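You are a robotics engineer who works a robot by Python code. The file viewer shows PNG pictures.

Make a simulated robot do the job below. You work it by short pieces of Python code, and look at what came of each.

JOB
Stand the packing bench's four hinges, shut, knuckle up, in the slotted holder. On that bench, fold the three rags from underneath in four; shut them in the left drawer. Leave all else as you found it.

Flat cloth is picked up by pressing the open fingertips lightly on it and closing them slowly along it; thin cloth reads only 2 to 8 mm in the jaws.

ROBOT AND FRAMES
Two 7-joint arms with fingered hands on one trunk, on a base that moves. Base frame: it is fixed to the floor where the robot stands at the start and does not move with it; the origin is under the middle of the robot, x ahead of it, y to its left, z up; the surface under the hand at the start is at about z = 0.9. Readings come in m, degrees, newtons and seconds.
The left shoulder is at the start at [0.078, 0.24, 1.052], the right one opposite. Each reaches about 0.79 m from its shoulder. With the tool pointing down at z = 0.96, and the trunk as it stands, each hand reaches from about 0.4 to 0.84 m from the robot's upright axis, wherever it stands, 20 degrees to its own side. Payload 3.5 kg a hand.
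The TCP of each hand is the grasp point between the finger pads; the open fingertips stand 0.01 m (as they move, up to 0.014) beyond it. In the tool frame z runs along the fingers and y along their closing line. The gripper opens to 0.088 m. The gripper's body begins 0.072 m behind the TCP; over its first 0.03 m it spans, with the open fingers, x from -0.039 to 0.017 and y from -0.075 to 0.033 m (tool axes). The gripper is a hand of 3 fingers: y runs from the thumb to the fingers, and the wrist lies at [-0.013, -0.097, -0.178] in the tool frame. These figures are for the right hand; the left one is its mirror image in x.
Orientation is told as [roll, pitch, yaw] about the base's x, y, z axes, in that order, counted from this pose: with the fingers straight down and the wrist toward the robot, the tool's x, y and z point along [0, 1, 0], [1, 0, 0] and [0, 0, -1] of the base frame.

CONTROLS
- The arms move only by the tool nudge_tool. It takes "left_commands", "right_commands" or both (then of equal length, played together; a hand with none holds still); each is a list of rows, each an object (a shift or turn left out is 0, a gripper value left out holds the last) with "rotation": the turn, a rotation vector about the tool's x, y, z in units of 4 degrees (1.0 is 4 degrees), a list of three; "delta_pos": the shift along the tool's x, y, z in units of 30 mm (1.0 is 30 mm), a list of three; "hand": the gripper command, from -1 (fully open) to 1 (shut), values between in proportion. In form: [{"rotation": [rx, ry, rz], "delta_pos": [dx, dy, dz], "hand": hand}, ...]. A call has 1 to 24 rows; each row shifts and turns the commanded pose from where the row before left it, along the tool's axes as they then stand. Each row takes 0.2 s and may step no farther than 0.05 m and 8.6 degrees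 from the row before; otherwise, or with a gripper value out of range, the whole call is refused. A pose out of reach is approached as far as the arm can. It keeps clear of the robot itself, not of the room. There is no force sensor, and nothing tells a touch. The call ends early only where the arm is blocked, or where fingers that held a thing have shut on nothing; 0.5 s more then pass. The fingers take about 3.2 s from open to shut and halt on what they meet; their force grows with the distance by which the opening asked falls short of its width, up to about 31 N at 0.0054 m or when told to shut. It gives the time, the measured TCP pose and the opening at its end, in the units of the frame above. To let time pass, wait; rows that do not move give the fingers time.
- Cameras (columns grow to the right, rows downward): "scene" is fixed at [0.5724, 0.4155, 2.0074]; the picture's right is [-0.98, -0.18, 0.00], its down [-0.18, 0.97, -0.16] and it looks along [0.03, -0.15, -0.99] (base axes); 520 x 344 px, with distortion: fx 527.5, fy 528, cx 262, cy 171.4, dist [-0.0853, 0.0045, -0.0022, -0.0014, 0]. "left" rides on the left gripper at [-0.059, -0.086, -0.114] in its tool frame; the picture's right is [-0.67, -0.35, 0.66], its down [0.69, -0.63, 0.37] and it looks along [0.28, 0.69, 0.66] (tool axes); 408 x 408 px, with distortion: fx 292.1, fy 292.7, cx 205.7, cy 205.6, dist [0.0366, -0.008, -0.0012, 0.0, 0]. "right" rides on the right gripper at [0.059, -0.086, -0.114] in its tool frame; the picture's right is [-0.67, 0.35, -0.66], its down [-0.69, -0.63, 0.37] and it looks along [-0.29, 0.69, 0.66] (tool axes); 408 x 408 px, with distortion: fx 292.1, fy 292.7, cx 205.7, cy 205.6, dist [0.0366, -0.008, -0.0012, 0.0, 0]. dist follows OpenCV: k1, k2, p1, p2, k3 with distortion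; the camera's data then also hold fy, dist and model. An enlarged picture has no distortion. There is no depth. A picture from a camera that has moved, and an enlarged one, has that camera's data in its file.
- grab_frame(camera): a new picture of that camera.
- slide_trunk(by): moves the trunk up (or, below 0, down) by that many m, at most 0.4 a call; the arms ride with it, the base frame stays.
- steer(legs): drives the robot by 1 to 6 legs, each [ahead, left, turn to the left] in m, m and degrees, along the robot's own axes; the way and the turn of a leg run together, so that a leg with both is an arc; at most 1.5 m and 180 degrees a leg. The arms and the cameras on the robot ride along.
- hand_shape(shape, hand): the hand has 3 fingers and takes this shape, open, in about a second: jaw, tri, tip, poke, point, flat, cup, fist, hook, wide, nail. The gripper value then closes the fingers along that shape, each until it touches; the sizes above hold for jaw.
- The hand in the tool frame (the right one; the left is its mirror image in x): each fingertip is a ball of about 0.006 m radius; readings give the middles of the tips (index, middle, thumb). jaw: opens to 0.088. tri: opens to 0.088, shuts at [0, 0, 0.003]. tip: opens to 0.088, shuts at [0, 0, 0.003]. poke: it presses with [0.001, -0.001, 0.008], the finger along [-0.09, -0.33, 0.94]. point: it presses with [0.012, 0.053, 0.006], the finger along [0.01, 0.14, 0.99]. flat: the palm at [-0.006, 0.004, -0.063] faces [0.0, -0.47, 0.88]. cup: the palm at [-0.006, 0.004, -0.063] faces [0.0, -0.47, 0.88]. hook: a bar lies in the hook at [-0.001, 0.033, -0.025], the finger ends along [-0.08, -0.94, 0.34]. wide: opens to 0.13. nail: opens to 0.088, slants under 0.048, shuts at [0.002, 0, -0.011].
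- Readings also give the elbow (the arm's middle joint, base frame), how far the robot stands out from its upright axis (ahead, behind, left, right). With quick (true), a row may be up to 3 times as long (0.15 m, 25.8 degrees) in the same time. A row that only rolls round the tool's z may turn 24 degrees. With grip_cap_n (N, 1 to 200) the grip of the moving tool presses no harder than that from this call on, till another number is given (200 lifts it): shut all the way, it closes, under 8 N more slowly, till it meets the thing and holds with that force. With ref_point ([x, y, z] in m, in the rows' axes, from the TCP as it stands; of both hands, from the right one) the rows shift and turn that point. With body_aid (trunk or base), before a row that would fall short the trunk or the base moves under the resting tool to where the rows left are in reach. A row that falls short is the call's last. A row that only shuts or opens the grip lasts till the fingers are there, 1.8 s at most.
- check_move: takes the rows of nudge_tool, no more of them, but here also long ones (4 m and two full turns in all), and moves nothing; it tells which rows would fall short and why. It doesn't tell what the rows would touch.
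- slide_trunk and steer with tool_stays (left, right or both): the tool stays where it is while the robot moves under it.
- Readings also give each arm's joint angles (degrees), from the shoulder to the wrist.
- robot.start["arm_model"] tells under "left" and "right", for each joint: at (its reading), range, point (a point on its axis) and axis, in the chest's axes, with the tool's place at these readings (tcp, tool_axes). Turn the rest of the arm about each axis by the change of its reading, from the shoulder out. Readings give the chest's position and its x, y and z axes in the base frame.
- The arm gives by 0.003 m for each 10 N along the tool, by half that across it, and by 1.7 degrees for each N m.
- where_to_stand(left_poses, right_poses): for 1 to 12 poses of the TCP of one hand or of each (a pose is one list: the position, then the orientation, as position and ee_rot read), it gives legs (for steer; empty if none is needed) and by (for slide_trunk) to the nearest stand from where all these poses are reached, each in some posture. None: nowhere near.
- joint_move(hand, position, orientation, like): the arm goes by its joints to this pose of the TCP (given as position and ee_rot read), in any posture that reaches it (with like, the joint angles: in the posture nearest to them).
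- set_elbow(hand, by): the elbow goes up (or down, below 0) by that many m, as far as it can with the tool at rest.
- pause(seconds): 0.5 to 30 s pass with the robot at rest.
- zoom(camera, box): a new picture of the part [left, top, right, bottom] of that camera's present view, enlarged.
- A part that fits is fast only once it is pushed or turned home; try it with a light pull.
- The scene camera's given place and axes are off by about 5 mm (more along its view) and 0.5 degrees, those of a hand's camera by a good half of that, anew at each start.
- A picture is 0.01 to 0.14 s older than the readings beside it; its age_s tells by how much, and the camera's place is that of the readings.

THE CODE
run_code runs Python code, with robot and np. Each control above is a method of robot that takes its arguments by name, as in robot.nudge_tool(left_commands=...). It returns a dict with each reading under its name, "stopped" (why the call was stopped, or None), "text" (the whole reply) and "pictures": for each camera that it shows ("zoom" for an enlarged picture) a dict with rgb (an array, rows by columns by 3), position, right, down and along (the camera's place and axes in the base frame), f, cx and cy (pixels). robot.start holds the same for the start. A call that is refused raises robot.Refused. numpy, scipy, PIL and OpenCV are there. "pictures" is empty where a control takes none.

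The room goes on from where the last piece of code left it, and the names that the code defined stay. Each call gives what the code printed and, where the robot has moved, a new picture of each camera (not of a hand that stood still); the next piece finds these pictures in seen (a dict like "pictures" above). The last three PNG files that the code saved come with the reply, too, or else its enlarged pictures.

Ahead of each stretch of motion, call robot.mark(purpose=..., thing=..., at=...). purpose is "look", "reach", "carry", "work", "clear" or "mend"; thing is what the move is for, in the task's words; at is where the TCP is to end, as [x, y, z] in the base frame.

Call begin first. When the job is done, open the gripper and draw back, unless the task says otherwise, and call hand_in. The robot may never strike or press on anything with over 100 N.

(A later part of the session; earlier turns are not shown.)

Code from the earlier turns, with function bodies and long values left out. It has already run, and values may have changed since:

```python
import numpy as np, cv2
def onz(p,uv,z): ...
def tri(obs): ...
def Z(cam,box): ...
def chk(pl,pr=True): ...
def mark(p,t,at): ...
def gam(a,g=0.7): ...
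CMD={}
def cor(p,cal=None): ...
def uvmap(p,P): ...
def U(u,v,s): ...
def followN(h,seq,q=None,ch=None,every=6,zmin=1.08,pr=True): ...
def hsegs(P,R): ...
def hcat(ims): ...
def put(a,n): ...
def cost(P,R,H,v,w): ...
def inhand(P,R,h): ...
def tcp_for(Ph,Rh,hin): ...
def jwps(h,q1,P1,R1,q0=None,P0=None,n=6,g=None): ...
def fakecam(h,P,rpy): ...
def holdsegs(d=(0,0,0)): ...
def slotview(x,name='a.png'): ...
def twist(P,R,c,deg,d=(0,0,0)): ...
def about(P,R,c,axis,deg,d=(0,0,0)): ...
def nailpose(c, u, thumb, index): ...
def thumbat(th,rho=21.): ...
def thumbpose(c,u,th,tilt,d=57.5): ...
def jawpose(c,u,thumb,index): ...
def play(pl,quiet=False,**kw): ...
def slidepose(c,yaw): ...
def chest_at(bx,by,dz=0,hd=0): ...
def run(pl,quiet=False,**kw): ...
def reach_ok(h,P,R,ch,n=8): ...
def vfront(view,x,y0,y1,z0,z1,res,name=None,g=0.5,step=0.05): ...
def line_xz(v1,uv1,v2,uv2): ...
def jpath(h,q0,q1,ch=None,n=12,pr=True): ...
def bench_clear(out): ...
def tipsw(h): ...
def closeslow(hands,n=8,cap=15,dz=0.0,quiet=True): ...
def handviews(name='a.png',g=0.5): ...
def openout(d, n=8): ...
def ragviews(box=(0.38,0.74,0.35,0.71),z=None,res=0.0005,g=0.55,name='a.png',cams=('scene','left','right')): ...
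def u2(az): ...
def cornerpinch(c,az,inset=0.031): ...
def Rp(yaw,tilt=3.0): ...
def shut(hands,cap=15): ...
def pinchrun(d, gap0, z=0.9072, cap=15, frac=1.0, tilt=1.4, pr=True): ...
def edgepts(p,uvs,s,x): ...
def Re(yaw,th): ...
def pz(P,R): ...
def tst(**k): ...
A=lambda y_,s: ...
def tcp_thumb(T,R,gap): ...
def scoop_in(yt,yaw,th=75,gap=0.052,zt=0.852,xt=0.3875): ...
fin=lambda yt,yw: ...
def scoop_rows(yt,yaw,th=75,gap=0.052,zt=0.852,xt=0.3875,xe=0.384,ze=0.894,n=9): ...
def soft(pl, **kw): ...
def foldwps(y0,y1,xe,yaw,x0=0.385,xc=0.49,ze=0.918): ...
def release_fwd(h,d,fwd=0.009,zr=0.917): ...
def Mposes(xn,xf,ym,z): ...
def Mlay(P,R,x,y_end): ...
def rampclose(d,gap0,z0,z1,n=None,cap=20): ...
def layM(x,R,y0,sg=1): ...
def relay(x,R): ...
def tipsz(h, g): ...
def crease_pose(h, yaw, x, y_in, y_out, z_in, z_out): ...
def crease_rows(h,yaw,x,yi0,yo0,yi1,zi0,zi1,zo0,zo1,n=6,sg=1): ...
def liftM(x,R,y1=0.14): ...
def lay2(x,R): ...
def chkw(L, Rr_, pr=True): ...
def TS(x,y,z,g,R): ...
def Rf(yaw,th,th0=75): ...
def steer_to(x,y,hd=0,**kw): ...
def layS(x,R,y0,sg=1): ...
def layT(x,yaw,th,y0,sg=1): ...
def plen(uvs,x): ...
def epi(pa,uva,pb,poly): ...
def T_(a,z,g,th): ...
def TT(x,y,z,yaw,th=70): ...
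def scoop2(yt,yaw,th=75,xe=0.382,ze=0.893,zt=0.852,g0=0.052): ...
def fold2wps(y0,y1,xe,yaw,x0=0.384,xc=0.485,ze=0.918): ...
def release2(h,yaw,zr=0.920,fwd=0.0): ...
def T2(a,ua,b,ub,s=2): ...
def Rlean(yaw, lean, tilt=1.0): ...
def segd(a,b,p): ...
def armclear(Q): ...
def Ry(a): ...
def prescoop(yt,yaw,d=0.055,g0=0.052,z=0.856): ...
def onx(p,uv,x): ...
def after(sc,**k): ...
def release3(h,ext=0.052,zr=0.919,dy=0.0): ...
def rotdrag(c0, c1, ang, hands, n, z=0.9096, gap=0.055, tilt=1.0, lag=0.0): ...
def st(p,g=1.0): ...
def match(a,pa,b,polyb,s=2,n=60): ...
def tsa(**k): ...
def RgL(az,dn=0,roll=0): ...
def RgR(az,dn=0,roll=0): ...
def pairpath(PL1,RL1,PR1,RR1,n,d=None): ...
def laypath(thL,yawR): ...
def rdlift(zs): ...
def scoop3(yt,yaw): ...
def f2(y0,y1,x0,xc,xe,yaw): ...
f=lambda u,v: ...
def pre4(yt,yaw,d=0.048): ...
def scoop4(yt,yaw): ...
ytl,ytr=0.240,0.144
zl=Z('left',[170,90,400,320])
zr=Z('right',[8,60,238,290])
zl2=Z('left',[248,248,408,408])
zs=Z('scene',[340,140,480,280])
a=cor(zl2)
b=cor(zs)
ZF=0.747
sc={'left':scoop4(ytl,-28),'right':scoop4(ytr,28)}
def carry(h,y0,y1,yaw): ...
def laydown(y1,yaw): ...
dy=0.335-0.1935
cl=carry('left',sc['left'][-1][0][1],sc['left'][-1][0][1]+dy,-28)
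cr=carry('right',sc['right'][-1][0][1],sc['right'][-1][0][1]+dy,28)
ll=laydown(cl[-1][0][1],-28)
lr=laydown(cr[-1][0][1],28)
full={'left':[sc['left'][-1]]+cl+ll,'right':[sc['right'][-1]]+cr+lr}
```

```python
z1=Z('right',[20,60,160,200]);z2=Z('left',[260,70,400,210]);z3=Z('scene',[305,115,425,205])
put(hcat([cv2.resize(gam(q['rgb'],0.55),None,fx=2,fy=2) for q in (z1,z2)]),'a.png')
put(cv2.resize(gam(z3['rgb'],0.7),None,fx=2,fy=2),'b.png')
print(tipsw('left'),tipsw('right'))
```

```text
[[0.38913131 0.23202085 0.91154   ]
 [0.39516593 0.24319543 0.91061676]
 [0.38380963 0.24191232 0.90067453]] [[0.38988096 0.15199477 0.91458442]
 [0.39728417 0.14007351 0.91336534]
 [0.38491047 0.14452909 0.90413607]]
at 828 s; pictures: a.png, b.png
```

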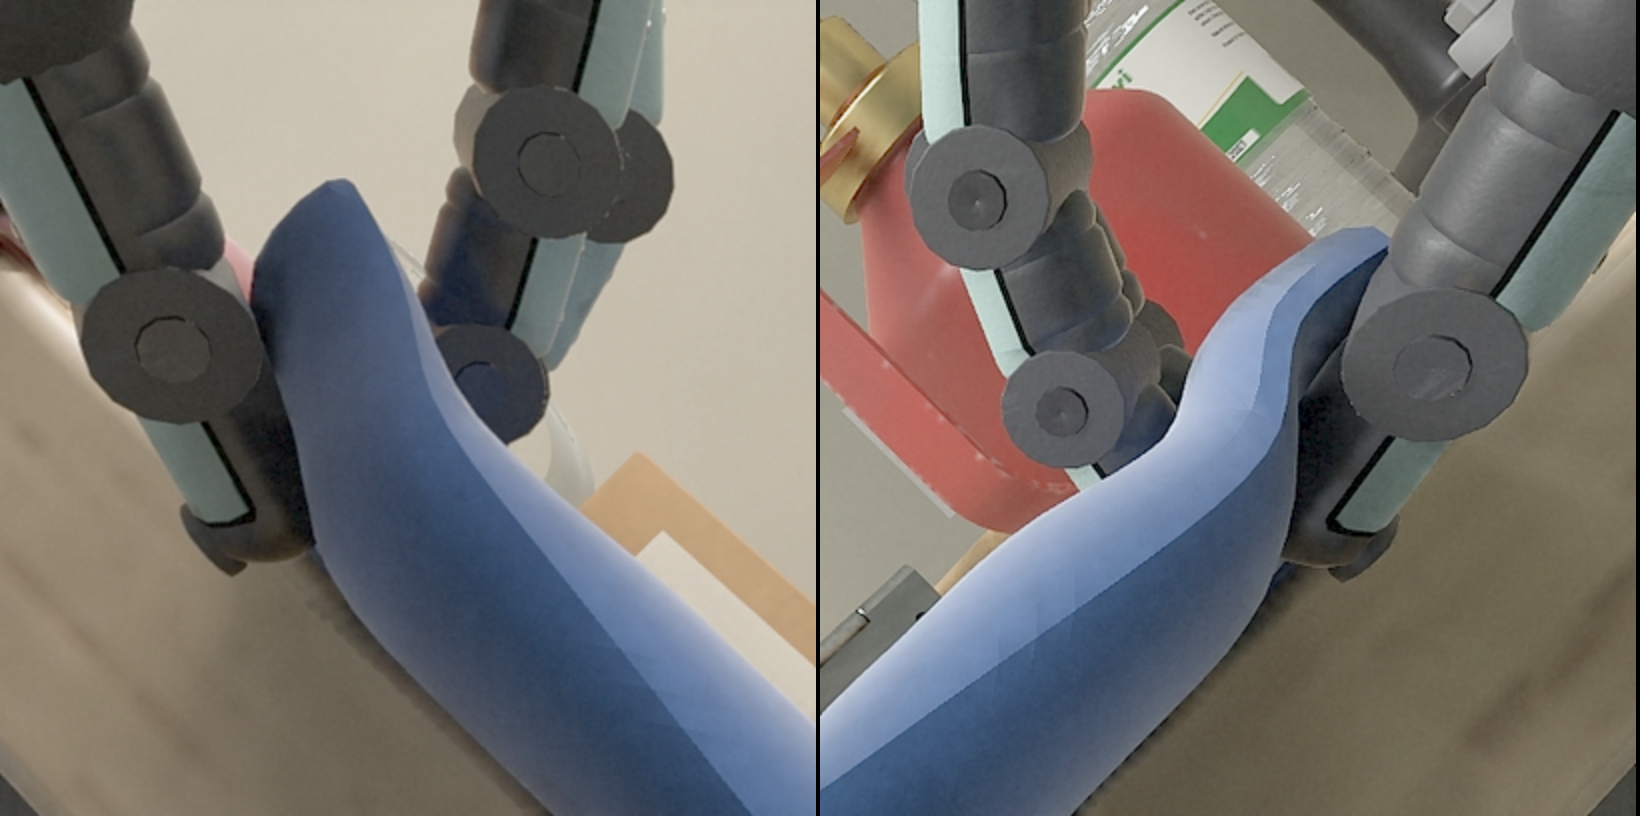

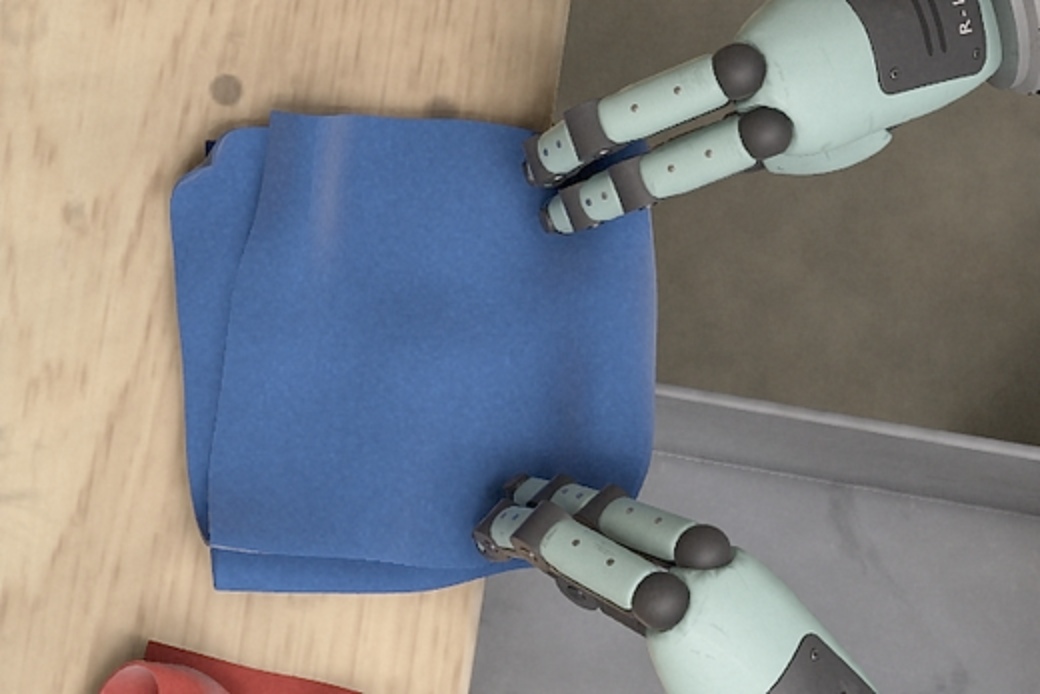

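```python
pl=tsa(left=cl,right=cr,v=0.028,w=6,lock=True)
print([np.round(s[0],3).tolist() for s in pl['right']])
mark('carry','blue rag',lr[-1][0])
soft(pl,grip_cap_n=15)
```

```text
14 every row is in reach
[[0.382, 0.146, 0.924], [0.373, 0.146, 0.948], [0.364, 0.148, 0.966], [0.355, 0.15, 0.982], [0.341, 0.156, 0.995], [0.319, 0.169, 1.001], [0.299, 0.185, 1.0], [0.282, 0.205, 0.99], [0.267, 0.224, 0.978], [0.252, 0.243, 0.963], [0.239, 0.259, 0.945], [0.229, 0.272, 0.922], [0.222, 0.282, 0.904], [0.218, 0.287, 0.895]]
left gap 0.0 tips [[-6.1, 0.4, 2.9], [5.7, 1.4, 4.3], [-0.7, -12.3, 3.4]] [0.2188 0.3819 0.896 ] off [0.8 2.1 1. ] q [7.2, 26.2, -9.5, 122.9, 66.1, -87.9, 43.0]
right gap 0.0046 tips [[4.7, 5.6, 1.4], [-9.4, 5.8, 1.5], [1.1, -6.7, 2.2]] [0.2184 0.2864 0.895 ] off [ 0.4 -0.8  0. ] q [30.4, 13.6, -45.5, 110.2, 39.9, -86.3, 76.2]
at 832 s; pictures: scene, right, left
```

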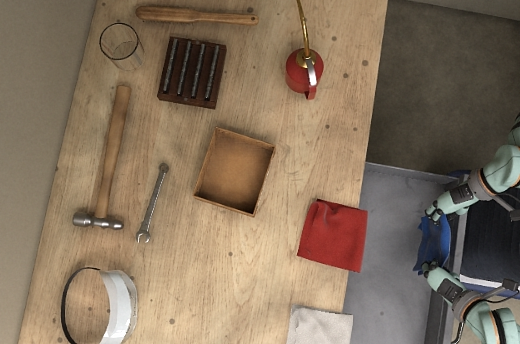

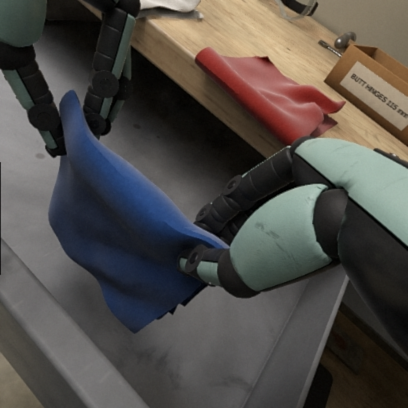

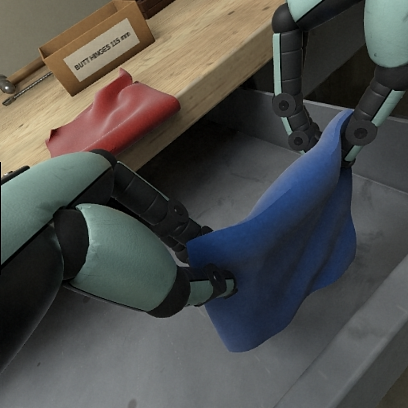

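```python
zl=Z('left',[160,90,400,370]);zr=Z('right',[20,80,260,360]);zs=Z('scene',[385,185,505,295])
print(zl['rgb'].shape,zr['rgb'].shape,zs['rgb'].shape)
put(hcat([cv2.resize(gam(q['rgb'],0.55),None,fx=2,fy=2) for q in (zl,zr)]),'a.png')
put(cv2.resize(gam(zs['rgb'],0.6),None,fx=2,fy=2),'b.png')
```

```text
(408, 408, 3) (408, 408, 3) (347, 520, 3)
at 832 s; pictures: a.png, b.png
```

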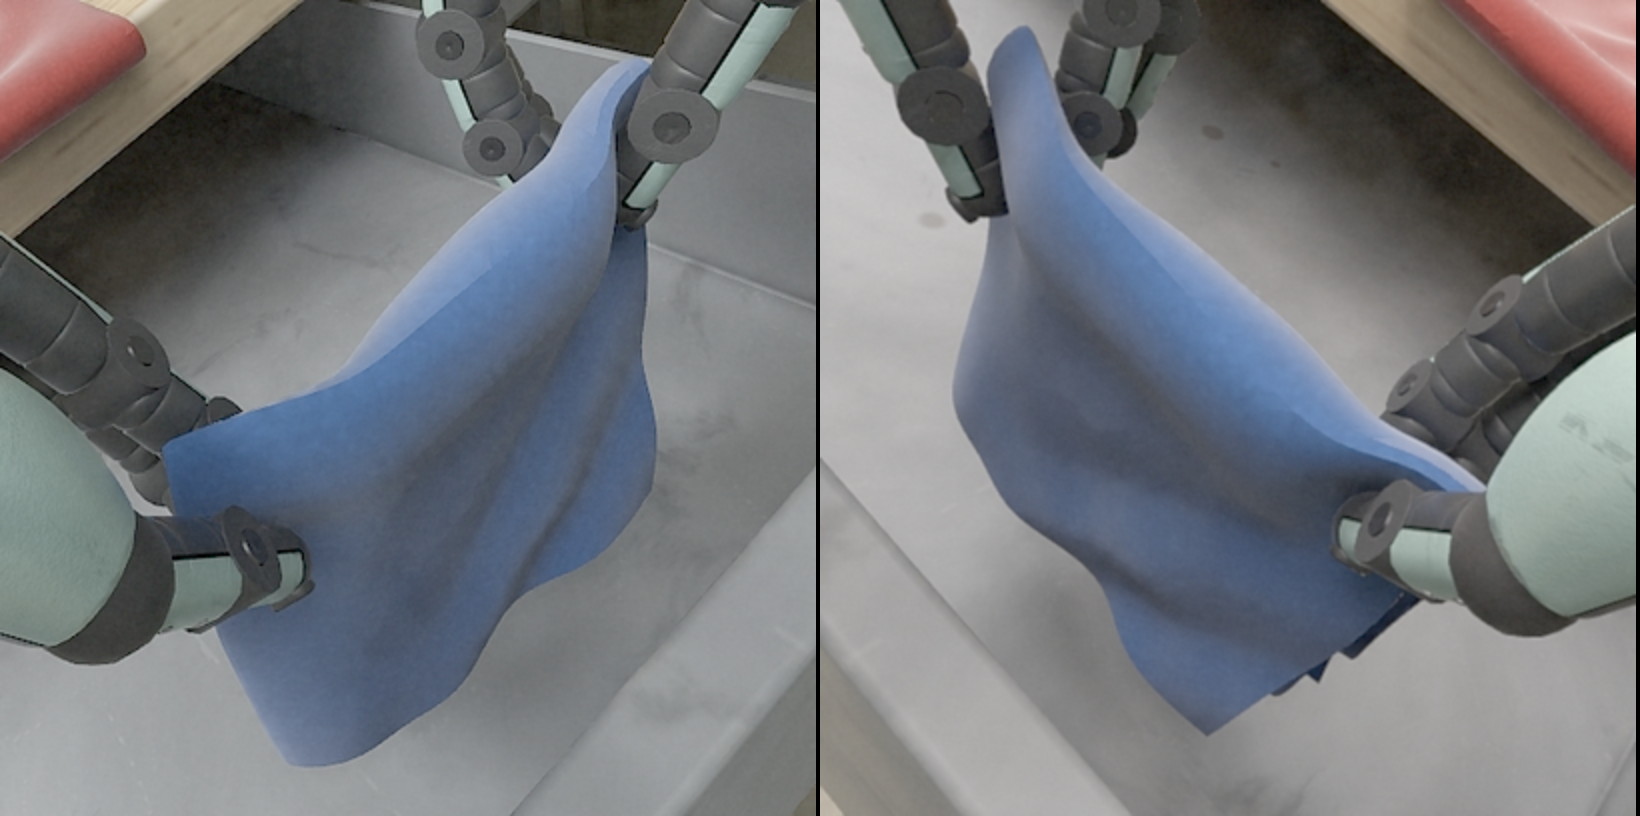

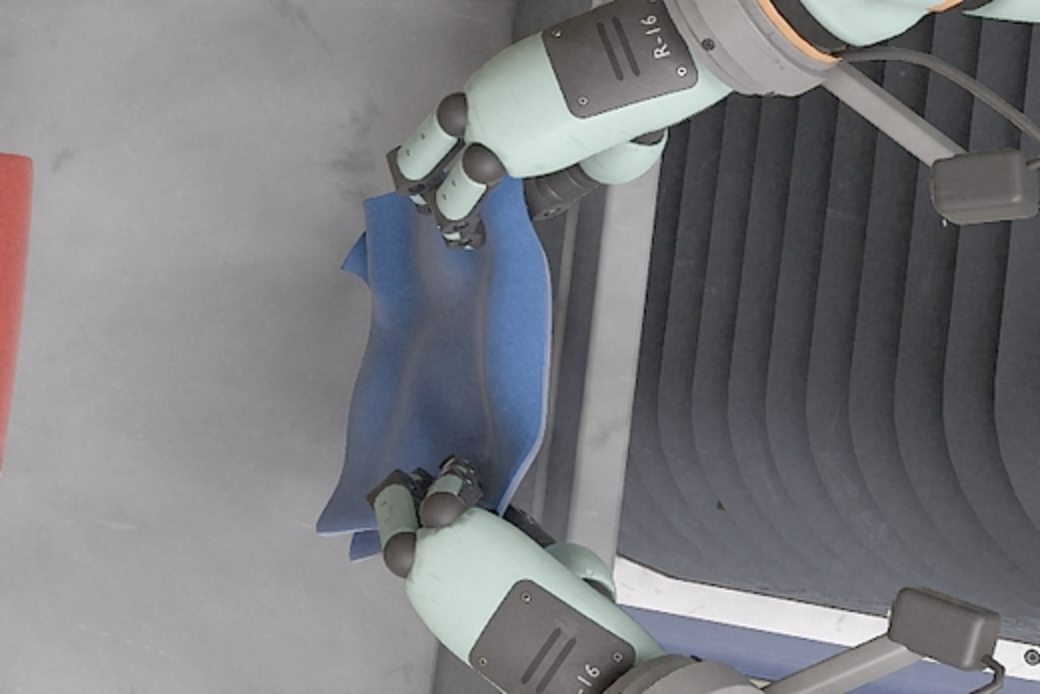

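```python
print(T2(zl,(292,764),zr,(955-820,400)))
print(T2(zl,(515,600),zr,(1100-820,580)))
print(T2(zl,(652,485),zr,(1208-820,735)))
print(T2(zs,(342,268),zr,(1320-820,683)))
print(T2(zs,(363,200),zr,(1352-820,657)))
print(T2(zs,(352,560),zl,(292,764)))
print(T2(zl,(165,447),zr,(1025-820,27)))
```

```text
(array([0.2239, 0.409 , 0.7861]), 3.5)
(array([0.2142, 0.3374, 0.7883]), 0.5)
(array([0.2086, 0.2878, 0.7868]), 0.2)
(array([0.2365, 0.2894, 0.7899]), 13.2)
(array([0.2373, 0.2766, 0.8136]), 2.2)
(array([0.2208, 0.4082, 0.8015]), 0.1)
(array([0.2131, 0.3847, 0.9242]), 0.3)
at 832 s; pictures: none, as the robot has not moved
```

```python
def laydown(y1,yaw,L=0.108,x0=0.215):
    zc=ZF+L
    W=[(x0,zc+0.024),(x0+0.003,zc+0.010),(x0+0.012,zc-0.002),(x0+0.025,zc-0.014)]
    xe,ze=x0+L-0.001,0.765
    xs,zs_=W[-1]
    for a in (0.2,0.4,0.6,0.78,0.92,1.0):
        W.append((xs+(xe-xs)*a,zs_+(ze-zs_)*min(1,a*1.04)))
    return [(np.array([x,y1,z]),Rf(yaw,0,50),1.0) for x,z in W]
pl={'left':laydown(CMD['left'][0][1],-28),'right':laydown(CMD['right'][0][1],28)}
print([np.round(s[0],3).tolist() for s in pl['right']])
assert chk(pl,False)['text'].startswith('every row')
mark('carry','blue rag',pl['right'][-1][0])
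soft(pl,grip_cap_n=15)
zl=Z('left',[140,90,408,400]);zr=Z('right',[0,80,268,390]);zs=Z('scene',[355,185,475,295])
put(hcat([cv2.resize(gam(q['rgb'],0.55),None,fx=2,fy=2) for q in (zl,zr)]),'a.png')
put(cv2.resize(gam(zs['rgb'],0.6),None,fx=2,fy=2),'b.png')
```

```text
[[0.215, 0.287, 0.879], [0.218, 0.287, 0.865], [0.227, 0.287, 0.853], [0.24, 0.287, 0.841], [0.256, 0.287, 0.825], [0.273, 0.287, 0.809], [0.289, 0.287, 0.794], [0.304, 0.287, 0.779], [0.315, 0.287, 0.768], [0.322, 0.287, 0.765]]
left gap 0.0 tips [[-6.1, 0.4, 2.9], [5.7, 1.4, 4.3], [-0.7, -12.3, 3.4]] [0.3221 0.3818 0.7664] off [0.1 2.  1.4] q [19.5, 18.1, -11.4, 80.5, 61.2, -61.5, 11.8]
right gap 0.0048 tips [[5.4, 7.5, 2.0], [-9.4, 5.8, 1.5], [1.1, -6.7, 2.2]] [0.3226 0.2855 0.7659] off [ 0.6 -1.7  0.9] q [40.7, 9.7, -49.6, 66.1, 36.7, -44.9, 54.5]
at 835 s; pictures: scene, right, left, a.png, b.png
```

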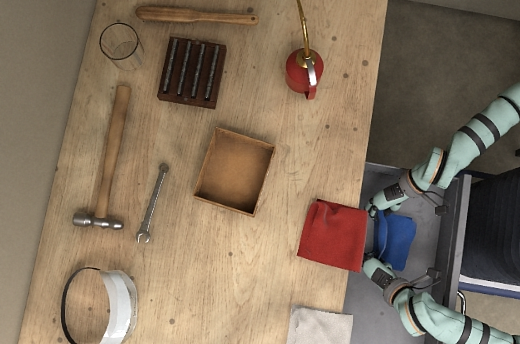

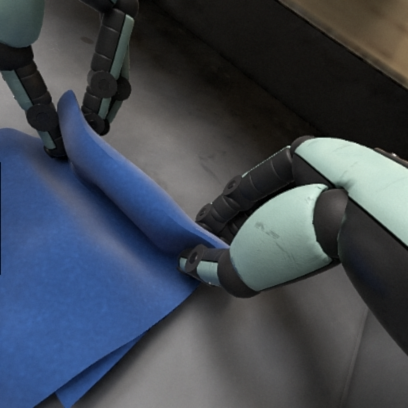

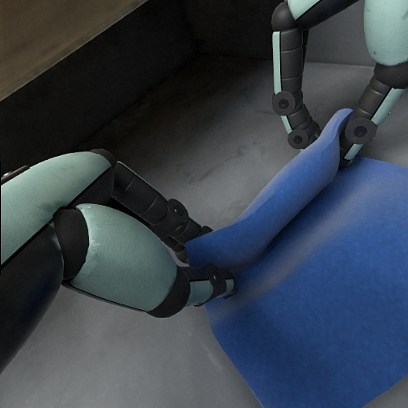

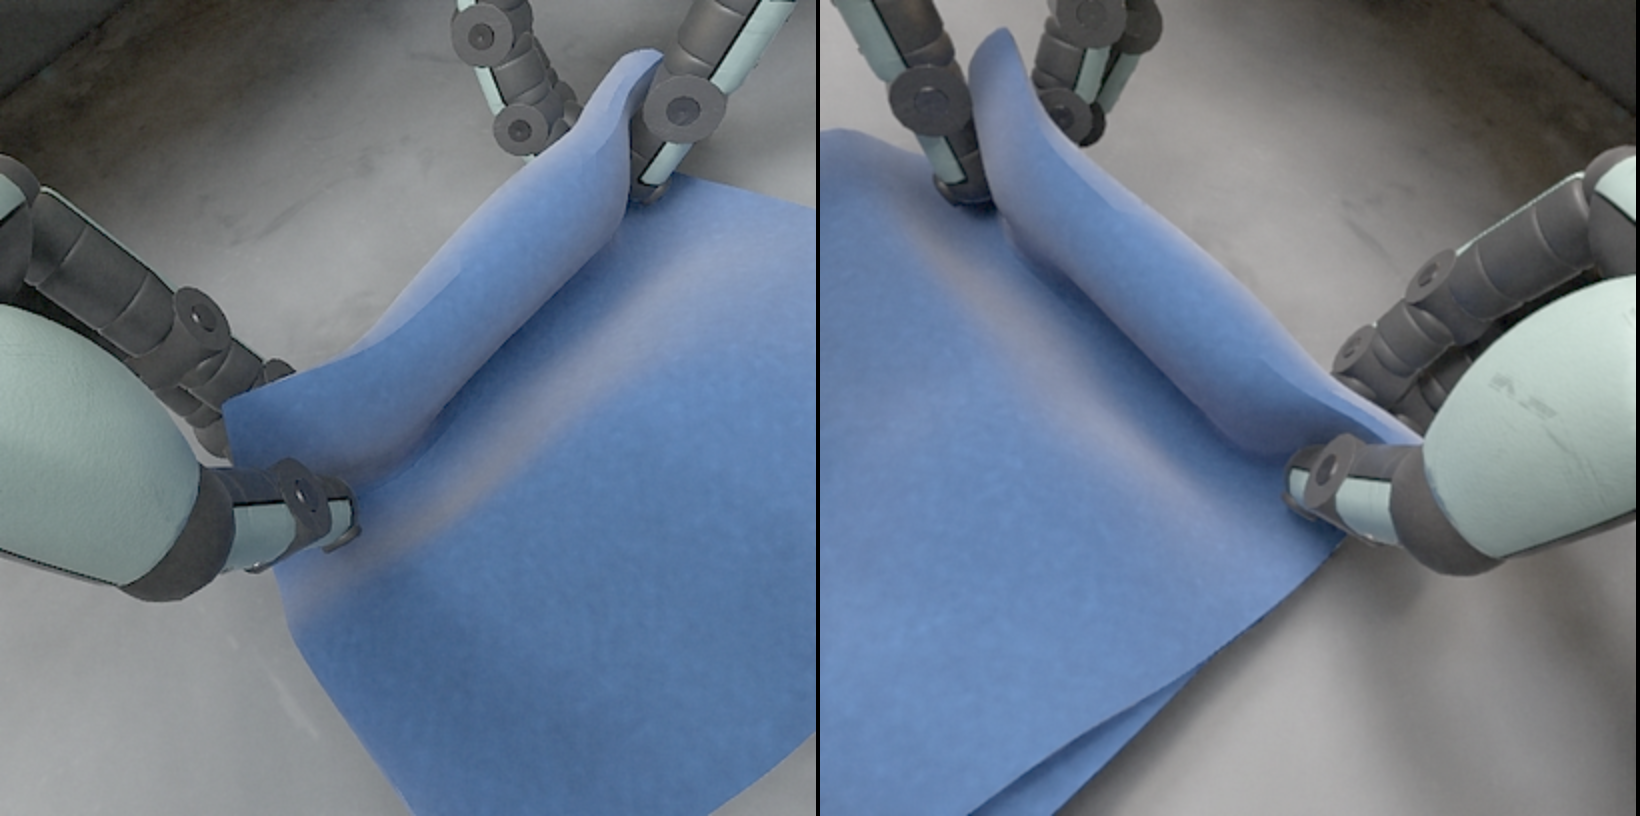

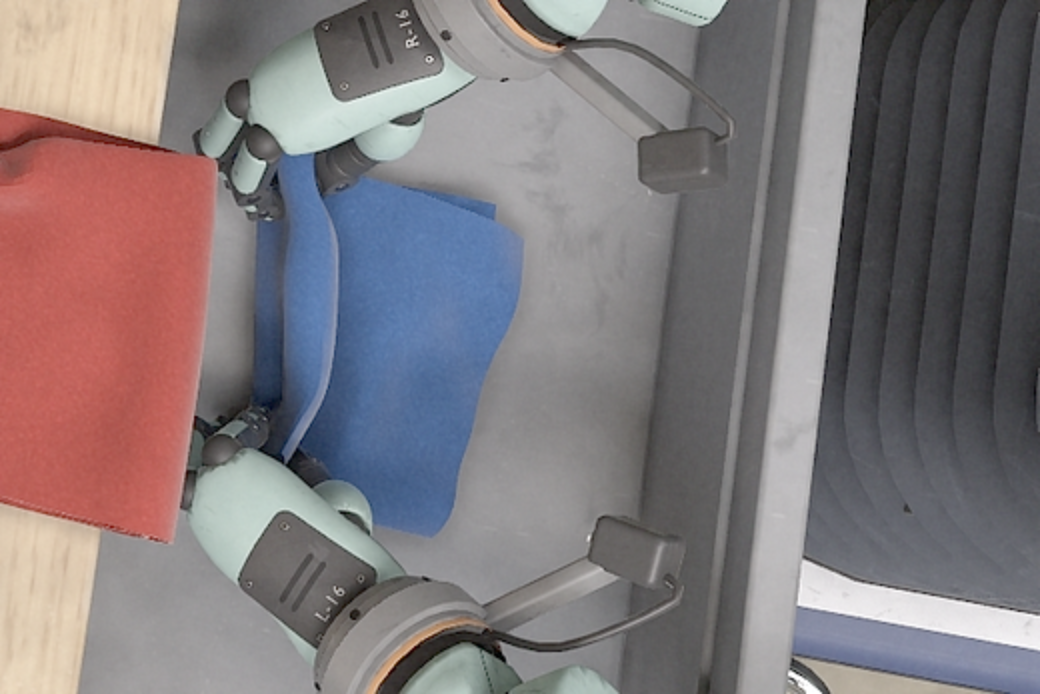

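```python
zs2=Z('scene',[370,205,440,280]);zl2=Z('left',[288,288,408,408]);zr2=Z('right',[0,268,140,408])
put(cv2.resize(gam(zs2['rgb'],0.55),None,fx=3,fy=3),'a.png')
put(hcat([cv2.resize(gam(q['rgb'],0.5),None,fx=2,fy=2) for q in (zl2,zr2)]),'b.png')
for u in [(522,240),(495,205),(440,535),(480,400),(255,300),(338,300)]: print(u,onz(cor(zs),U(*u,2),0.753).round(4))
```

```text
(522, 240) [0.2278 0.2881 0.753 ]
(495, 205) [0.2398 0.2766 0.753 ]
(440, 535) [0.2441 0.4038 0.753 ]
(480, 400) [0.2358 0.3511 0.753 ]
(255, 300) [0.3253 0.3284 0.753 ]
(338, 300) [0.2941 0.3229 0.753 ]
at 835 s; pictures: a.png, b.png
```

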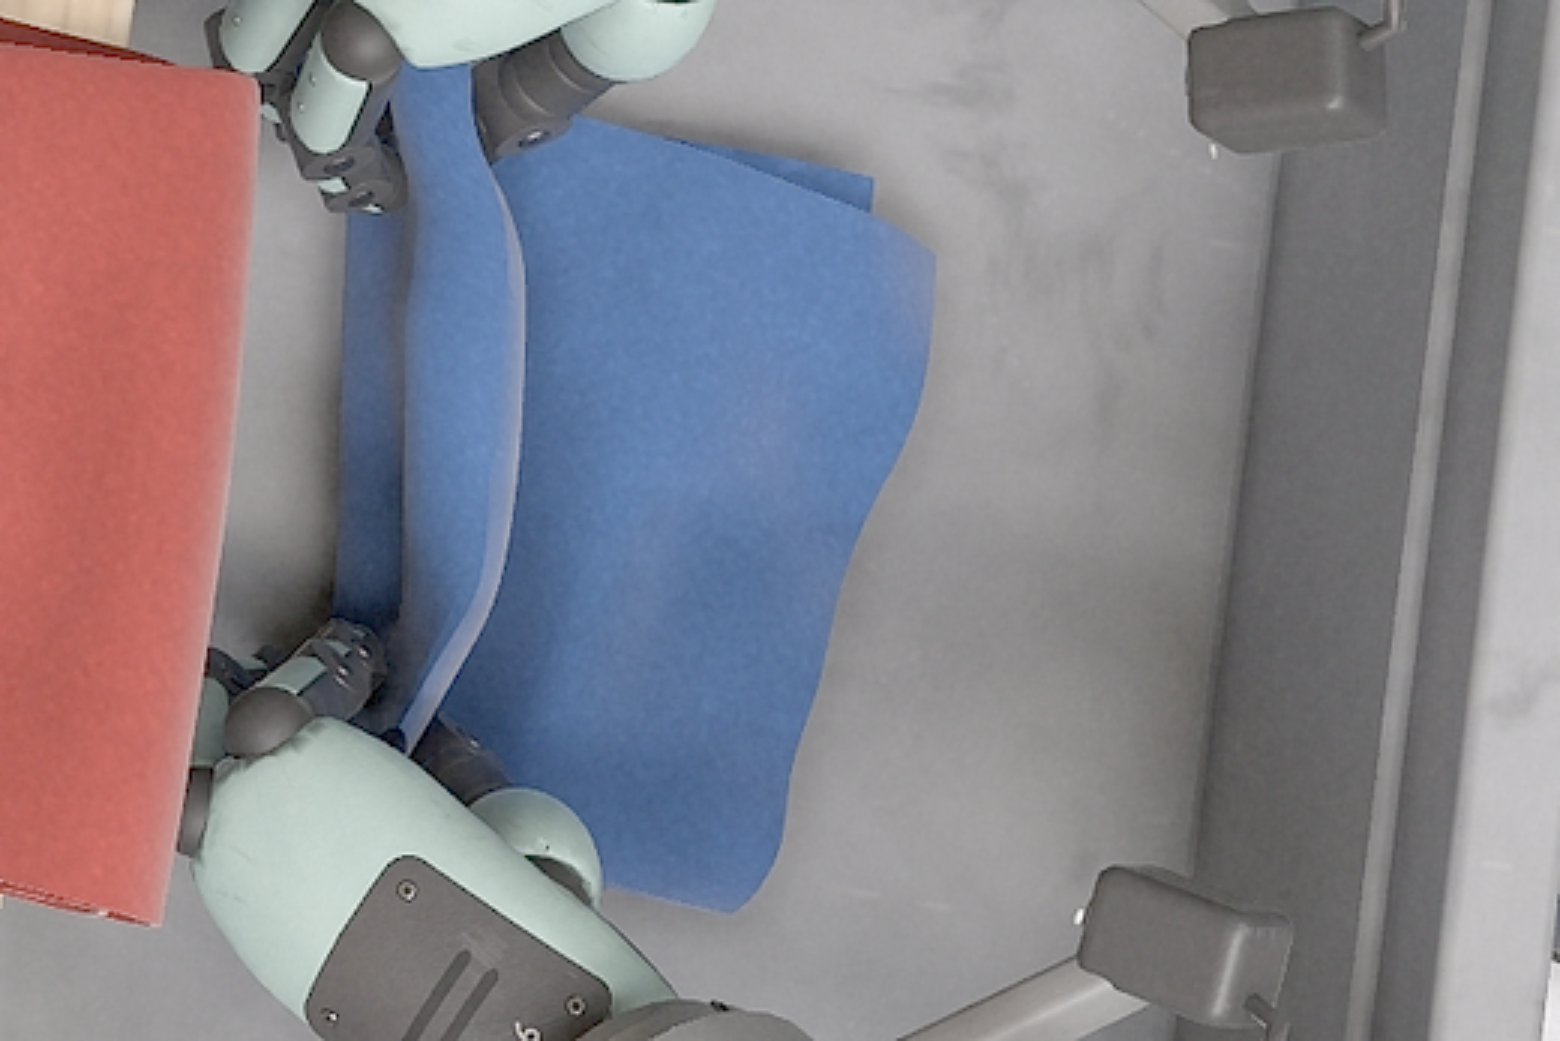

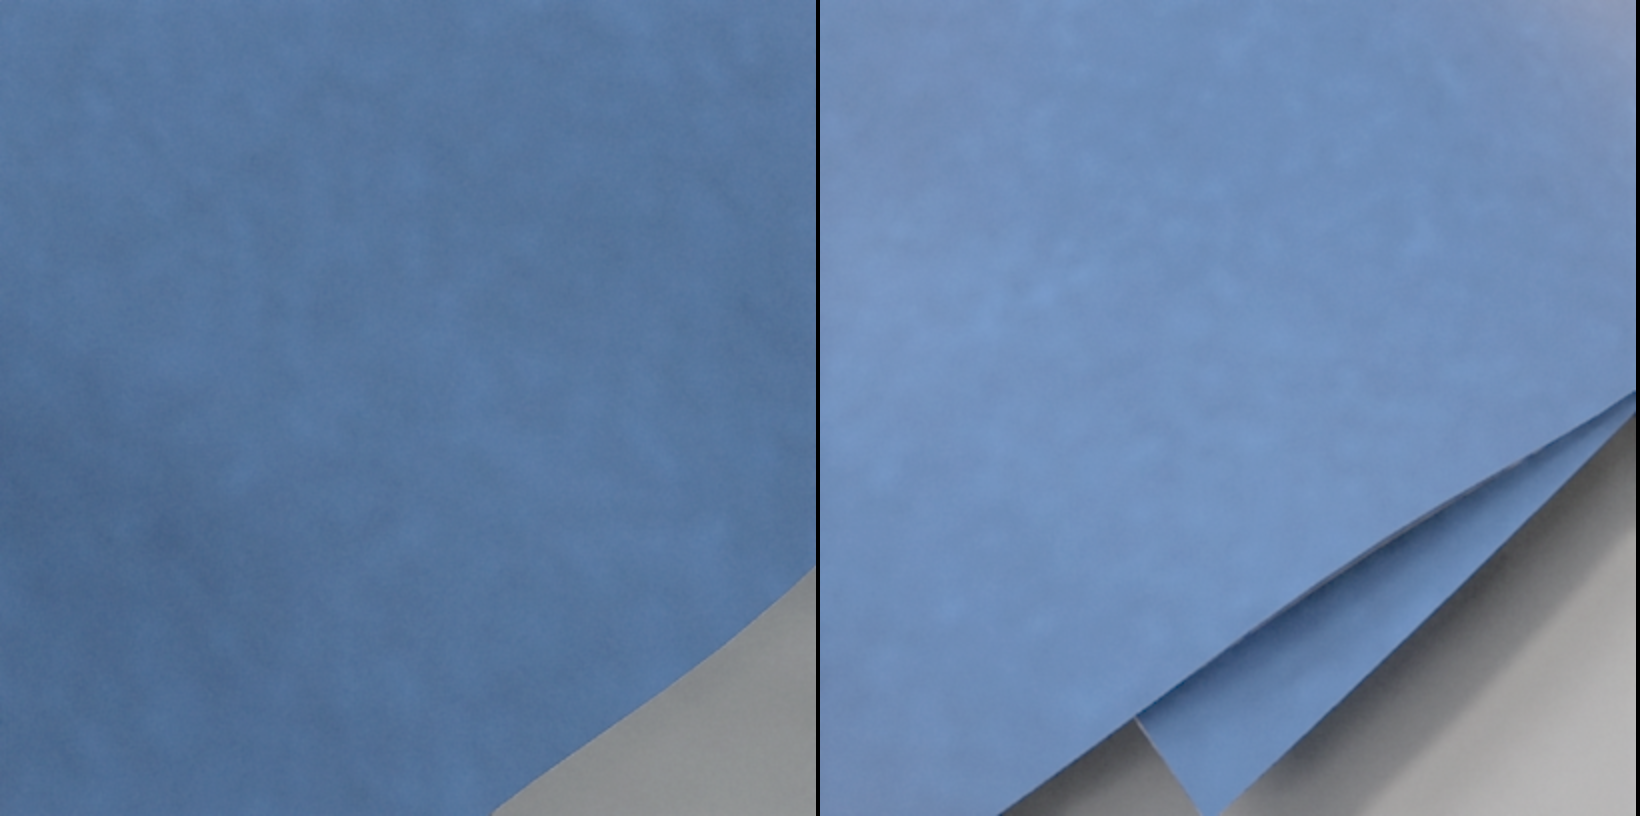

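```python
zr3=Z('right',[0,300,108,408])
put(cv2.resize(gam(zr3['rgb'],0.5),None,fx=2,fy=2),'b.png')
print(tri([(cor(zs2),U(873,178,3)),(cor(zr2),U(1214-820,822,2))]))
# top layer side edge: rays from both cameras at assumed heights
for z in (0.75,0.755,0.76,0.765,0.77,0.775):
    print(z,'scene',[onz(cor(zs2),U(*u,3),z)[:2].round(4).tolist() for u in [(680,142),(870,212),(935,255)]],'right',[onz(cor(zr2),U(u[0]-820,u[1],2),z)[:2].round(4).tolist() for u in [(1635,392),(1135,718),(1003,812)]])
for z in (0.75,0.755,0.76,0.765,0.77,0.775):
    print(z,'scene',[onz(cor(zs2),U(*u,3),z)[:2].round(4).tolist() for u in [(610,886),(735,912),(778,850),(790,780),(825,650)]],'left',[onz(cor(zl2),U(*u,2),z)[:2].round(4).tolist() for u in [(495,812),(680,680),(815,568)]],[onz(cor(zl),U(*u,2),z)[:2].round(4).tolist() for u in [(295,640),(410,810)]])
```

```text
(array([0.2420126 , 0.27708282, 0.76124524]), [0.00026538780540314995, 0.0002653878054032522])
0.75 scene [[0.2728, 0.2756], [0.2386, 0.282], [0.2266, 0.2875]] right [[0.2792, 0.2778], [0.2437, 0.2854], [0.2362, 0.2866]]
0.755 scene [[0.274, 0.2762], [0.24, 0.2825], [0.2279, 0.288]] right [[0.2773, 0.2775], [0.2431, 0.2848], [0.2358, 0.286]]
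0.76 scene [[0.2752, 0.2768], [0.2413, 0.2831], [0.2293, 0.2885]] right [[0.2753, 0.2772], [0.2424, 0.2842], [0.2355, 0.2854]]
0.765 scene [[0.2764, 0.2773], [0.2427, 0.2836], [0.2307, 0.289]] right [[0.2734, 0.2769], [0.2418, 0.2837], [0.2351, 0.2848]]
0.77 scene [[0.2776, 0.2779], [0.244, 0.2842], [0.2321, 0.2895]] right [[0.2714, 0.2766], [0.2412, 0.2831], [0.2348, 0.2841]]
0.775 scene [[0.2788, 0.2785], [0.2453, 0.2847], [0.2335, 0.2901]] right [[0.2695, 0.2763], [0.2406, 0.2825], [0.2344, 0.2835]]
0.75 scene [[0.2676, 0.4042], [0.2459, 0.4048], [0.24, 0.3932], [0.2395, 0.3811], [0.2365, 0.3581]] left [[0.2418, 0.379], [0.2393, 0.3674], [0.2378, 0.3581]] [[0.3022, 0.4028], [0.2688, 0.4053]]
0.755 scene [[0.2688, 0.4042], [0.2472, 0.4049], [0.2414, 0.3933], [0.2409, 0.3812], [0.2379, 0.3583]] left [[0.2413, 0.3795], [0.2389, 0.3683], [0.2375, 0.3594]] [[0.2995, 0.4024], [0.2673, 0.4048]]
0.76 scene [[0.27, 0.4043], [0.2485, 0.4049], [0.2427, 0.3934], [0.2422, 0.3814], [0.2392, 0.3586]] left [[0.2408, 0.38], [0.2385, 0.3692], [0.2371, 0.3606]] [[0.2968, 0.402], [0.2658, 0.4043]]
0.765 scene [[0.2713, 0.4043], [0.2498, 0.405], [0.244, 0.3935], [0.2436, 0.3815], [0.2406, 0.3588]] left [[0.2403, 0.3805], [0.2381, 0.3701], [0.2368, 0.3619]] [[0.2941, 0.4017], [0.2643, 0.4038]]
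0.77 scene [[0.2725, 0.4044], [0.2511, 0.405], [0.2454, 0.3936], [0.2449, 0.3816], [0.2419, 0.3591]] left [[0.2398, 0.381], [0.2377, 0.371], [0.2364, 0.3631]] [[0.2914, 0.4013], [0.2628, 0.4034]]
0.775 scene [[0.2737, 0.4044], [0.2525, 0.4051], [0.2467, 0.3937], [0.2462, 0.3818], [0.2433, 0.3593]] left [[0.2393, 0.3814], [0.2372, 0.3719], [0.2361, 0.3643]] [[0.2887, 0.4009], [0.2613, 0.4029]]
at 835 s; pictures: b.png
```

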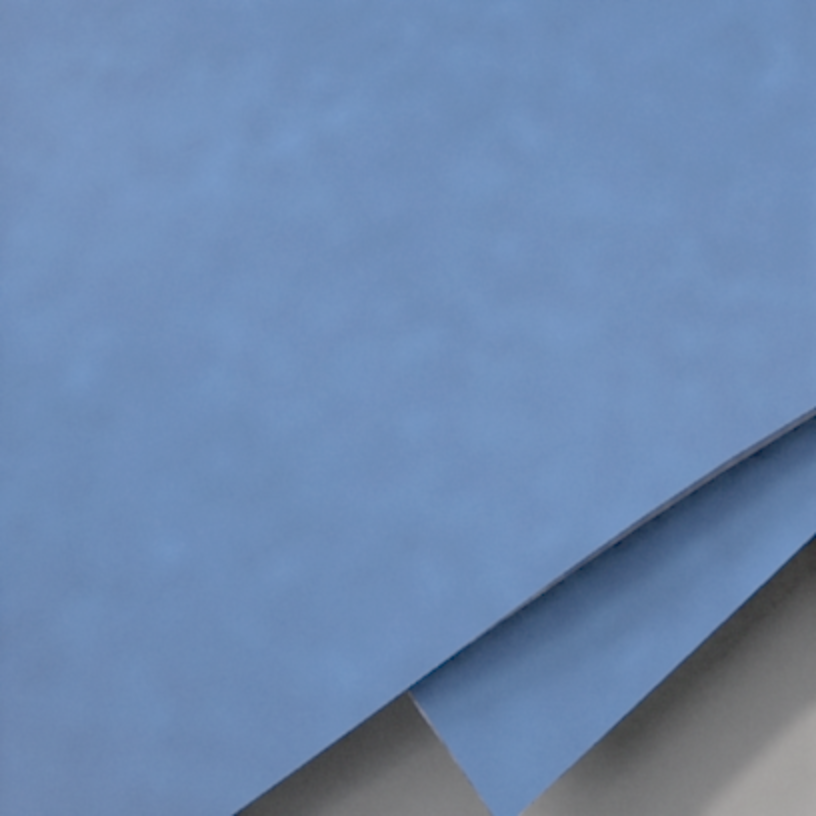

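```python
from scipy import ndimage as ndi
def tiles(c,box,n=2):
    xs=np.linspace(box[0],box[2],n+1);ys=np.linspace(box[1],box[3],n+1);H,W=(344,520) if c=='scene' else (408,408)
    return [Z(c,[max(xs[i]-6,0),max(ys[j]-6,0),min(xs[i+1]+6,W),min(ys[j+1]+6,H)]) for i in range(n) for j in range(n)]
def ortho(ps,xs,ys,z):
    X,Y=np.meshgrid(xs,ys,indexing='ij');C=np.stack([X,Y,np.full_like(X,z)],-1).reshape(-1,3)
    out=np.zeros(X.shape,np.float32);w=np.zeros(X.shape,np.float32)
    for p in ps:
        u,v=uvmap(cor(p),C);u=u.reshape(X.shape).astype(np.float32);v=v.reshape(X.shape).astype(np.float32)
        if 'hp' not in p:
            g=np.log(p['rgb'].astype(np.float32).mean(2)+5);p['hp']=ndi.gaussian_filter(g,1.2)-ndi.gaussian_filter(g,10)
        H,W=p['hp'].shape;ok=(u>3)&(u<W-4)&(v>3)&(v<H-4)
        out+=cv2.remap(p['hp'],u,v,cv2.INTER_LINEAR)*ok;w+=ok
    return out/np.maximum(w,1),w>0
def sweep(A,B,xs,ys,zs_,s=7):
    S=[]
    for z in zs_:
        a,ma=ortho(A,xs,ys,z);b,mb=ortho(B,xs,ys,z);a=np.clip(a,-.02,.02);b=np.clip(b,-.02,.02)
        f=lambda t:ndi.gaussian_filter(t,s)
        a=a-ndi.gaussian_filter(a,4);b=b-ndi.gaussian_filter(b,4)
        S.append(f(a*b)/np.sqrt(f(a*a)*f(b*b)+1e-12)*(ma&mb))
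    S=np.array(S);return zs_[S.argmax(0)],S.max(0)
TL=tiles('left',[190,160,408,408]);TR=tiles('right',[0,120,200,408]);TSn=tiles('scene',[378,212,420,274],1)
xs=np.arange(0.225,0.33,0.0005);ys=np.arange(0.27,0.41,0.0005);zz=np.arange(0.745,0.782,0.0005)
for nm,(A,B) in {'LR':(TL,TR),'LS':(TL,TSn),'RS':(TR,TSn)}.items():
    Hm,Sm=sweep(A,B,xs,ys,zz)
    print(nm,'  y:',' '.join('%4.0f'%(y*1000) for y in ys[10::20]))
    for i in range(10,len(xs),15): print('x %.3f'%xs[i],' '.join('%4.0f'%((Hm[i,j]-ZF)*1000) if Sm[i,j]>0.5 else '   .' for j in range(10,len(ys),20)))
put(np.zeros((8,8,3),np.uint8),'a.png')
```

```text
LR   y:  275  285  295  305  315  325  335  345  355  365  375  385  395  405
x 0.230    .    .    .    .    .    .    .    .    .    .    .    .    .    .
x 0.238    .    .    .    .    .    .    .    .    .    .    .    .    .    .
x 0.245    .    .    .    .    .    .    .    .    .    .    .    .    .    .
x 0.253    .    .    .    .    .    .    .    .    .    .    .    .    .    .
x 0.260    .    .    .    .    .    .    .    .    .    .    .    .    .    .
x 0.268    .    .    .    .    .    .    .    .    .    .    .    .    .    .
x 0.275    .    .    .    .    .    .    .    .    .    .    .    .    .    .
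x 0.283    .    .    .    .    .    .    .    .    .    .    .    .    .    .
x 0.290    .    .    .    .    .    .    .    .    .    .    .    .    .    .
x 0.298    .    .    .    .    .    .    .    .    .    .    .    .    .    .
x 0.305    .    .    .    .    .    .    .    .    .    .    .    .    .    .
x 0.313    .    .    .    .    .    .    .    .    .    .    .    .    .    .
x 0.320    .    .    .    .    .    .    .    .    .    .    .    .    .    .
x 0.328    .    .    .    .    .    .    .    .    .    .    .    .    .    .
LS   y:  275  285  295  305  315  325  335  345  355  365  375  385  395  405
x 0.230    .    .    .    .    .    .    .    .    .    .    .    .    .    .
x 0.238    .    .    .    .    .    .    .    .    .    8    8    .    .    .
x 0.245    .    .    .    .    .    .    .    .    .    .    .    .    .    .
x 0.253    .    .    .    .    .    .    .    .    .    .    .    .    .    .
x 0.260    .    .    .    .    .    .    .    .    .    .    .    .    .    .
x 0.268    .    .    .    .    .    .    .    .    .    .    .    .    .    .
x 0.275    .    .    .    .    .    .    .    .    .    .    .    .    .    .
x 0.283    .    .    .    .    .    .    .    .    .    .    .    .    .    .
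x 0.290    .    .    .    .    .    .    .    .    .    .    .    .    .    .
x 0.298    .    .    .    .    .   29   30   30   30    .    .    .    .    .
x 0.305    .    .    .    .    .    .    .    .    .    .    .    .    .    .
x 0.313    .    .    .    .    .    1    .    .    .    .    .    .    .    .
x 0.320    .    .    .    .   35   35    .    .    .    .    .    .    .    .
x 0.328    .    .    .    .   35    .    .    .    .    .    .    .    .    .
RS   y:  275  285  295  305  315  325  335  345  355  365  375  385  395  405
x 0.230    .    .    .    .    .    .    .    .    .    .    .    .    .    .
x 0.238    .    .    .    .    .    .    .    .    .    .    .    .    .    .
x 0.245    .    .    .    .    .    .    .    .    .    .    .    .    .    .
x 0.253    .   18    .    .    .    .    .    .    .    .    .    .    .    .
x 0.260    .   18   18    .    .    .    .    .    .    .    .    .    .    .
x 0.268    0    .   19    .   22    .    .    .    .    .    .    .    .    .
x 0.275    .    .    .   20    .    .    .    .    .    .    .    .    .    .
x 0.283    9    .    .    .    .    .    .    .    .    .    .    .    .    .
x 0.290    .    .    .    .    .    .    .    .    .    .    .    .    .    .
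x 0.298    .    .    .    .    .    .   31   32    .    .    .    .    .    .
x 0.305    .    .    .    .    .    .    .    .    .    .    .    .    .    .
x 0.313    .    .    .    .    .    3    .    .    .    .    .    .    .    .
x 0.320    .    .    .    .    .    .    .    .    .    .    .    .    .    .
x 0.328    .   31    .    .    .    .    .    .    .    .    .    .    .    .
at 835 s; pictures: a.png
```

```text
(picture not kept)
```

```python
def ortho(ps,xs,ys,z):
    X,Y=np.meshgrid(xs,ys,indexing='ij');C=np.stack([X,Y,np.full_like(X,z)],-1).reshape(-1,3)
    out=np.zeros(X.shape,np.float32);w=np.zeros(X.shape,np.float32)
    for p in ps:
        u,v=uvmap(cor(p),C);u=u.reshape(X.shape).astype(np.float32);v=v.reshape(X.shape).astype(np.float32)
        if 'hp2' not in p:
            g=np.log(p['rgb'].astype(np.float32).mean(2)+5);p['hp2']=ndi.gaussian_filter(g,1.0)-ndi.gaussian_filter(g,25)
        H,W=p['hp2'].shape;ok=(u>3)&(u<W-4)&(v>3)&(v<H-4)
        out+=cv2.remap(p['hp2'],u,v,cv2.INTER_LINEAR)*ok;w+=ok
    return out/np.maximum(w,1),w>0
def bp(a,s1=1.0,s2=3.5):
    a=ndi.gaussian_filter(a,s1)-ndi.gaussian_filter(a,s2);return a/np.sqrt(ndi.gaussian_filter(a*a,4)+1e-7)
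def sweep(A,B,xs,ys,zs_,s=8):
    S=[]
    for z in zs_:
        a,ma=ortho(A,xs,ys,z);b,mb=ortho(B,xs,ys,z);a=bp(a);b=bp(b);f=lambda t:ndi.gaussian_filter(t,s)
        S.append(f(a*b)/np.sqrt(f(a*a)*f(b*b)+1e-12)*(ma&mb))
    return np.array(S)
SS={nm:sweep(A,B,xs,ys,zz) for nm,(A,B) in {'LR':(TL,TR),'LS':(TL,TSn),'RS':(TR,TSn)}.items()}
SS['all']=(SS['LR']+SS['LS']+SS['RS'])/1.6
for nm,S in SS.items():
    Hm,Sm=zz[S.argmax(0)],S.max(0)
    print(nm,'  y:',' '.join('%4.0f'%(y*1000) for y in ys[10::20]))
    for i in range(10,170,15): print('x %.3f'%xs[i],' '.join('%4.0f'%((Hm[i,j]-ZF)*1000) if Sm[i,j]>0.33 else '   .' for j in range(10,len(ys),20)))
ims=[np.clip(128+50*bp(ortho(A,xs,ys,0.762)[0]),0,255).astype(np.uint8)[::-1,::-1] for A in (TL,TR,TSn)]
put(hcat([cv2.resize(np.dstack([i]*3),None,fx=2,fy=2) for i in ims]),'a.png')
```

```text
LR   y:  275  285  295  305  315  325  335  345  355  365  375  385  395  405
x 0.230    .    .    .    .    .    .    .    .    .    .    .    .    .    .
x 0.238    .    .    .    .    .    .    .    .    .    .    .    .    .    .
x 0.245    .    .    .    .    .    .    .    .    .    .    .    .    .    .
x 0.253    .    .    .    .    .    .    .    .    .    .    .    .    .    .
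x 0.260    .    .    .    .    .    .    .    .    .    .    .    .    .    .
x 0.268    .    .    .    .    .    .    .    8    .    .    .    .    .    .
x 0.275    .    .    .   27    .    .    .    8    .    .    .    .    .    .
x 0.283    .    .    .    .   31   35    .    .    .    .    .    .    .    .
x 0.290    5    .    .   10   23   33   35   34   21    .    .    .    .    .
x 0.298    .    .    .   12   20    3   34   31   19    9    .    .   26   17
x 0.305    8    .    .   12   -2    8    3   26    9    7   10    .   25    .
LS   y:  275  285  295  305  315  325  335  345  355  365  375  385  395  405
x 0.230    .    .    .    .    .    .    .    .    .    .    .    .    .    .
x 0.238    .    .    .    .    .    .    .    .    .    7    8    .    .    .
x 0.245    .    .    .    .    .    .    .    .    .    9    9    .    .    .
x 0.253    .    .    .    .    .    .   15    .    .   11   12   15    .    .
x 0.260    .    .    .    .    .    .    .   15   13   12   13   16   16    .
x 0.268    .    .    .    .   20   21   20   16   15   13    .   17   17    .
x 0.275    .    .    .   18    .   22   21   21    .   19    .    .    .    .
x 0.283    .    .    .    .    .    .    .    .    .    .    .    .    .    .
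x 0.290    .    .    .    .   17    .    .    4    5    .    .    .    .    .
x 0.298    5   16    .   19   18   29   30   30   30   28    .    0    .    .
x 0.305    .    .    .   30    .   21   22   22    4   17   28   12    .    6
RS   y:  275  285  295  305  315  325  335  345  355  365  375  385  395  405
x 0.230    .    .    .    .    .    .    .    .    .    .    .    .    .    .
x 0.238    .   16    .    .    .    .    .    .    .    .    .    .    .    .
x 0.245    .   18   19   18   16    .    .    .    .    .    .    .    .    .
x 0.253   18   19   18   18   18    .    .    .    .    .    .    .    .    .
x 0.260   18   18   18   19   20    .    .    .    .    .    .    .    .    .
x 0.268    4   18   18   20   22   23    .    .    .    .    .    .    .    .
x 0.275   14   17   18   20   23   23   23    .    .    .    .    .    .    .
x 0.283   12   15   17    .    .   23    .    .    .   28    .    .    .    .
x 0.290   12    .   14   18   19    .    .    .    .   28    .    .    .    .
x 0.298    .    .   26   18   29   30   31   32   23   31    .    .    .   21
x 0.305   35   15   25    .   29   23   24   23    6   32   34    7    .    .
all   y:  275  285  295  305  315  325  335  345  355  365  375  385  395  405
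x 0.230    .    .    .    .    .    .    .    .    .    .    .    .    .    .
x 0.238    .    .    .    .    .    .    .    .    .    7    8    .    .    .
x 0.245    .   18   19   18    .    .    .    .    .    .    .    .    .    .
x 0.253   18   19   18   18    .    .    .    .    .    .    .   15    .    .
x 0.260   18   18   18   19    .   -2    .    .    .   12    .   16   16    .
x 0.268    4   18   18   20   21   21   20   16   15    .    .    .    .    .
x 0.275   14   17   17   19   21   22   22   20    .   20    .    .    .    .
x 0.283   12    .   16    .   31   30    .   35    .    .    .    .    .    .
x 0.290   13    .   13   18   19   19   20   34    6   12    .    .    .    .
x 0.298    .    .    .   18   19   30   31   31   31   29   -0    .   19   17
x 0.305    .   15    .   18   -1   22    4   23    5    7   34    .   25    .
at 835 s; pictures: a.png
```

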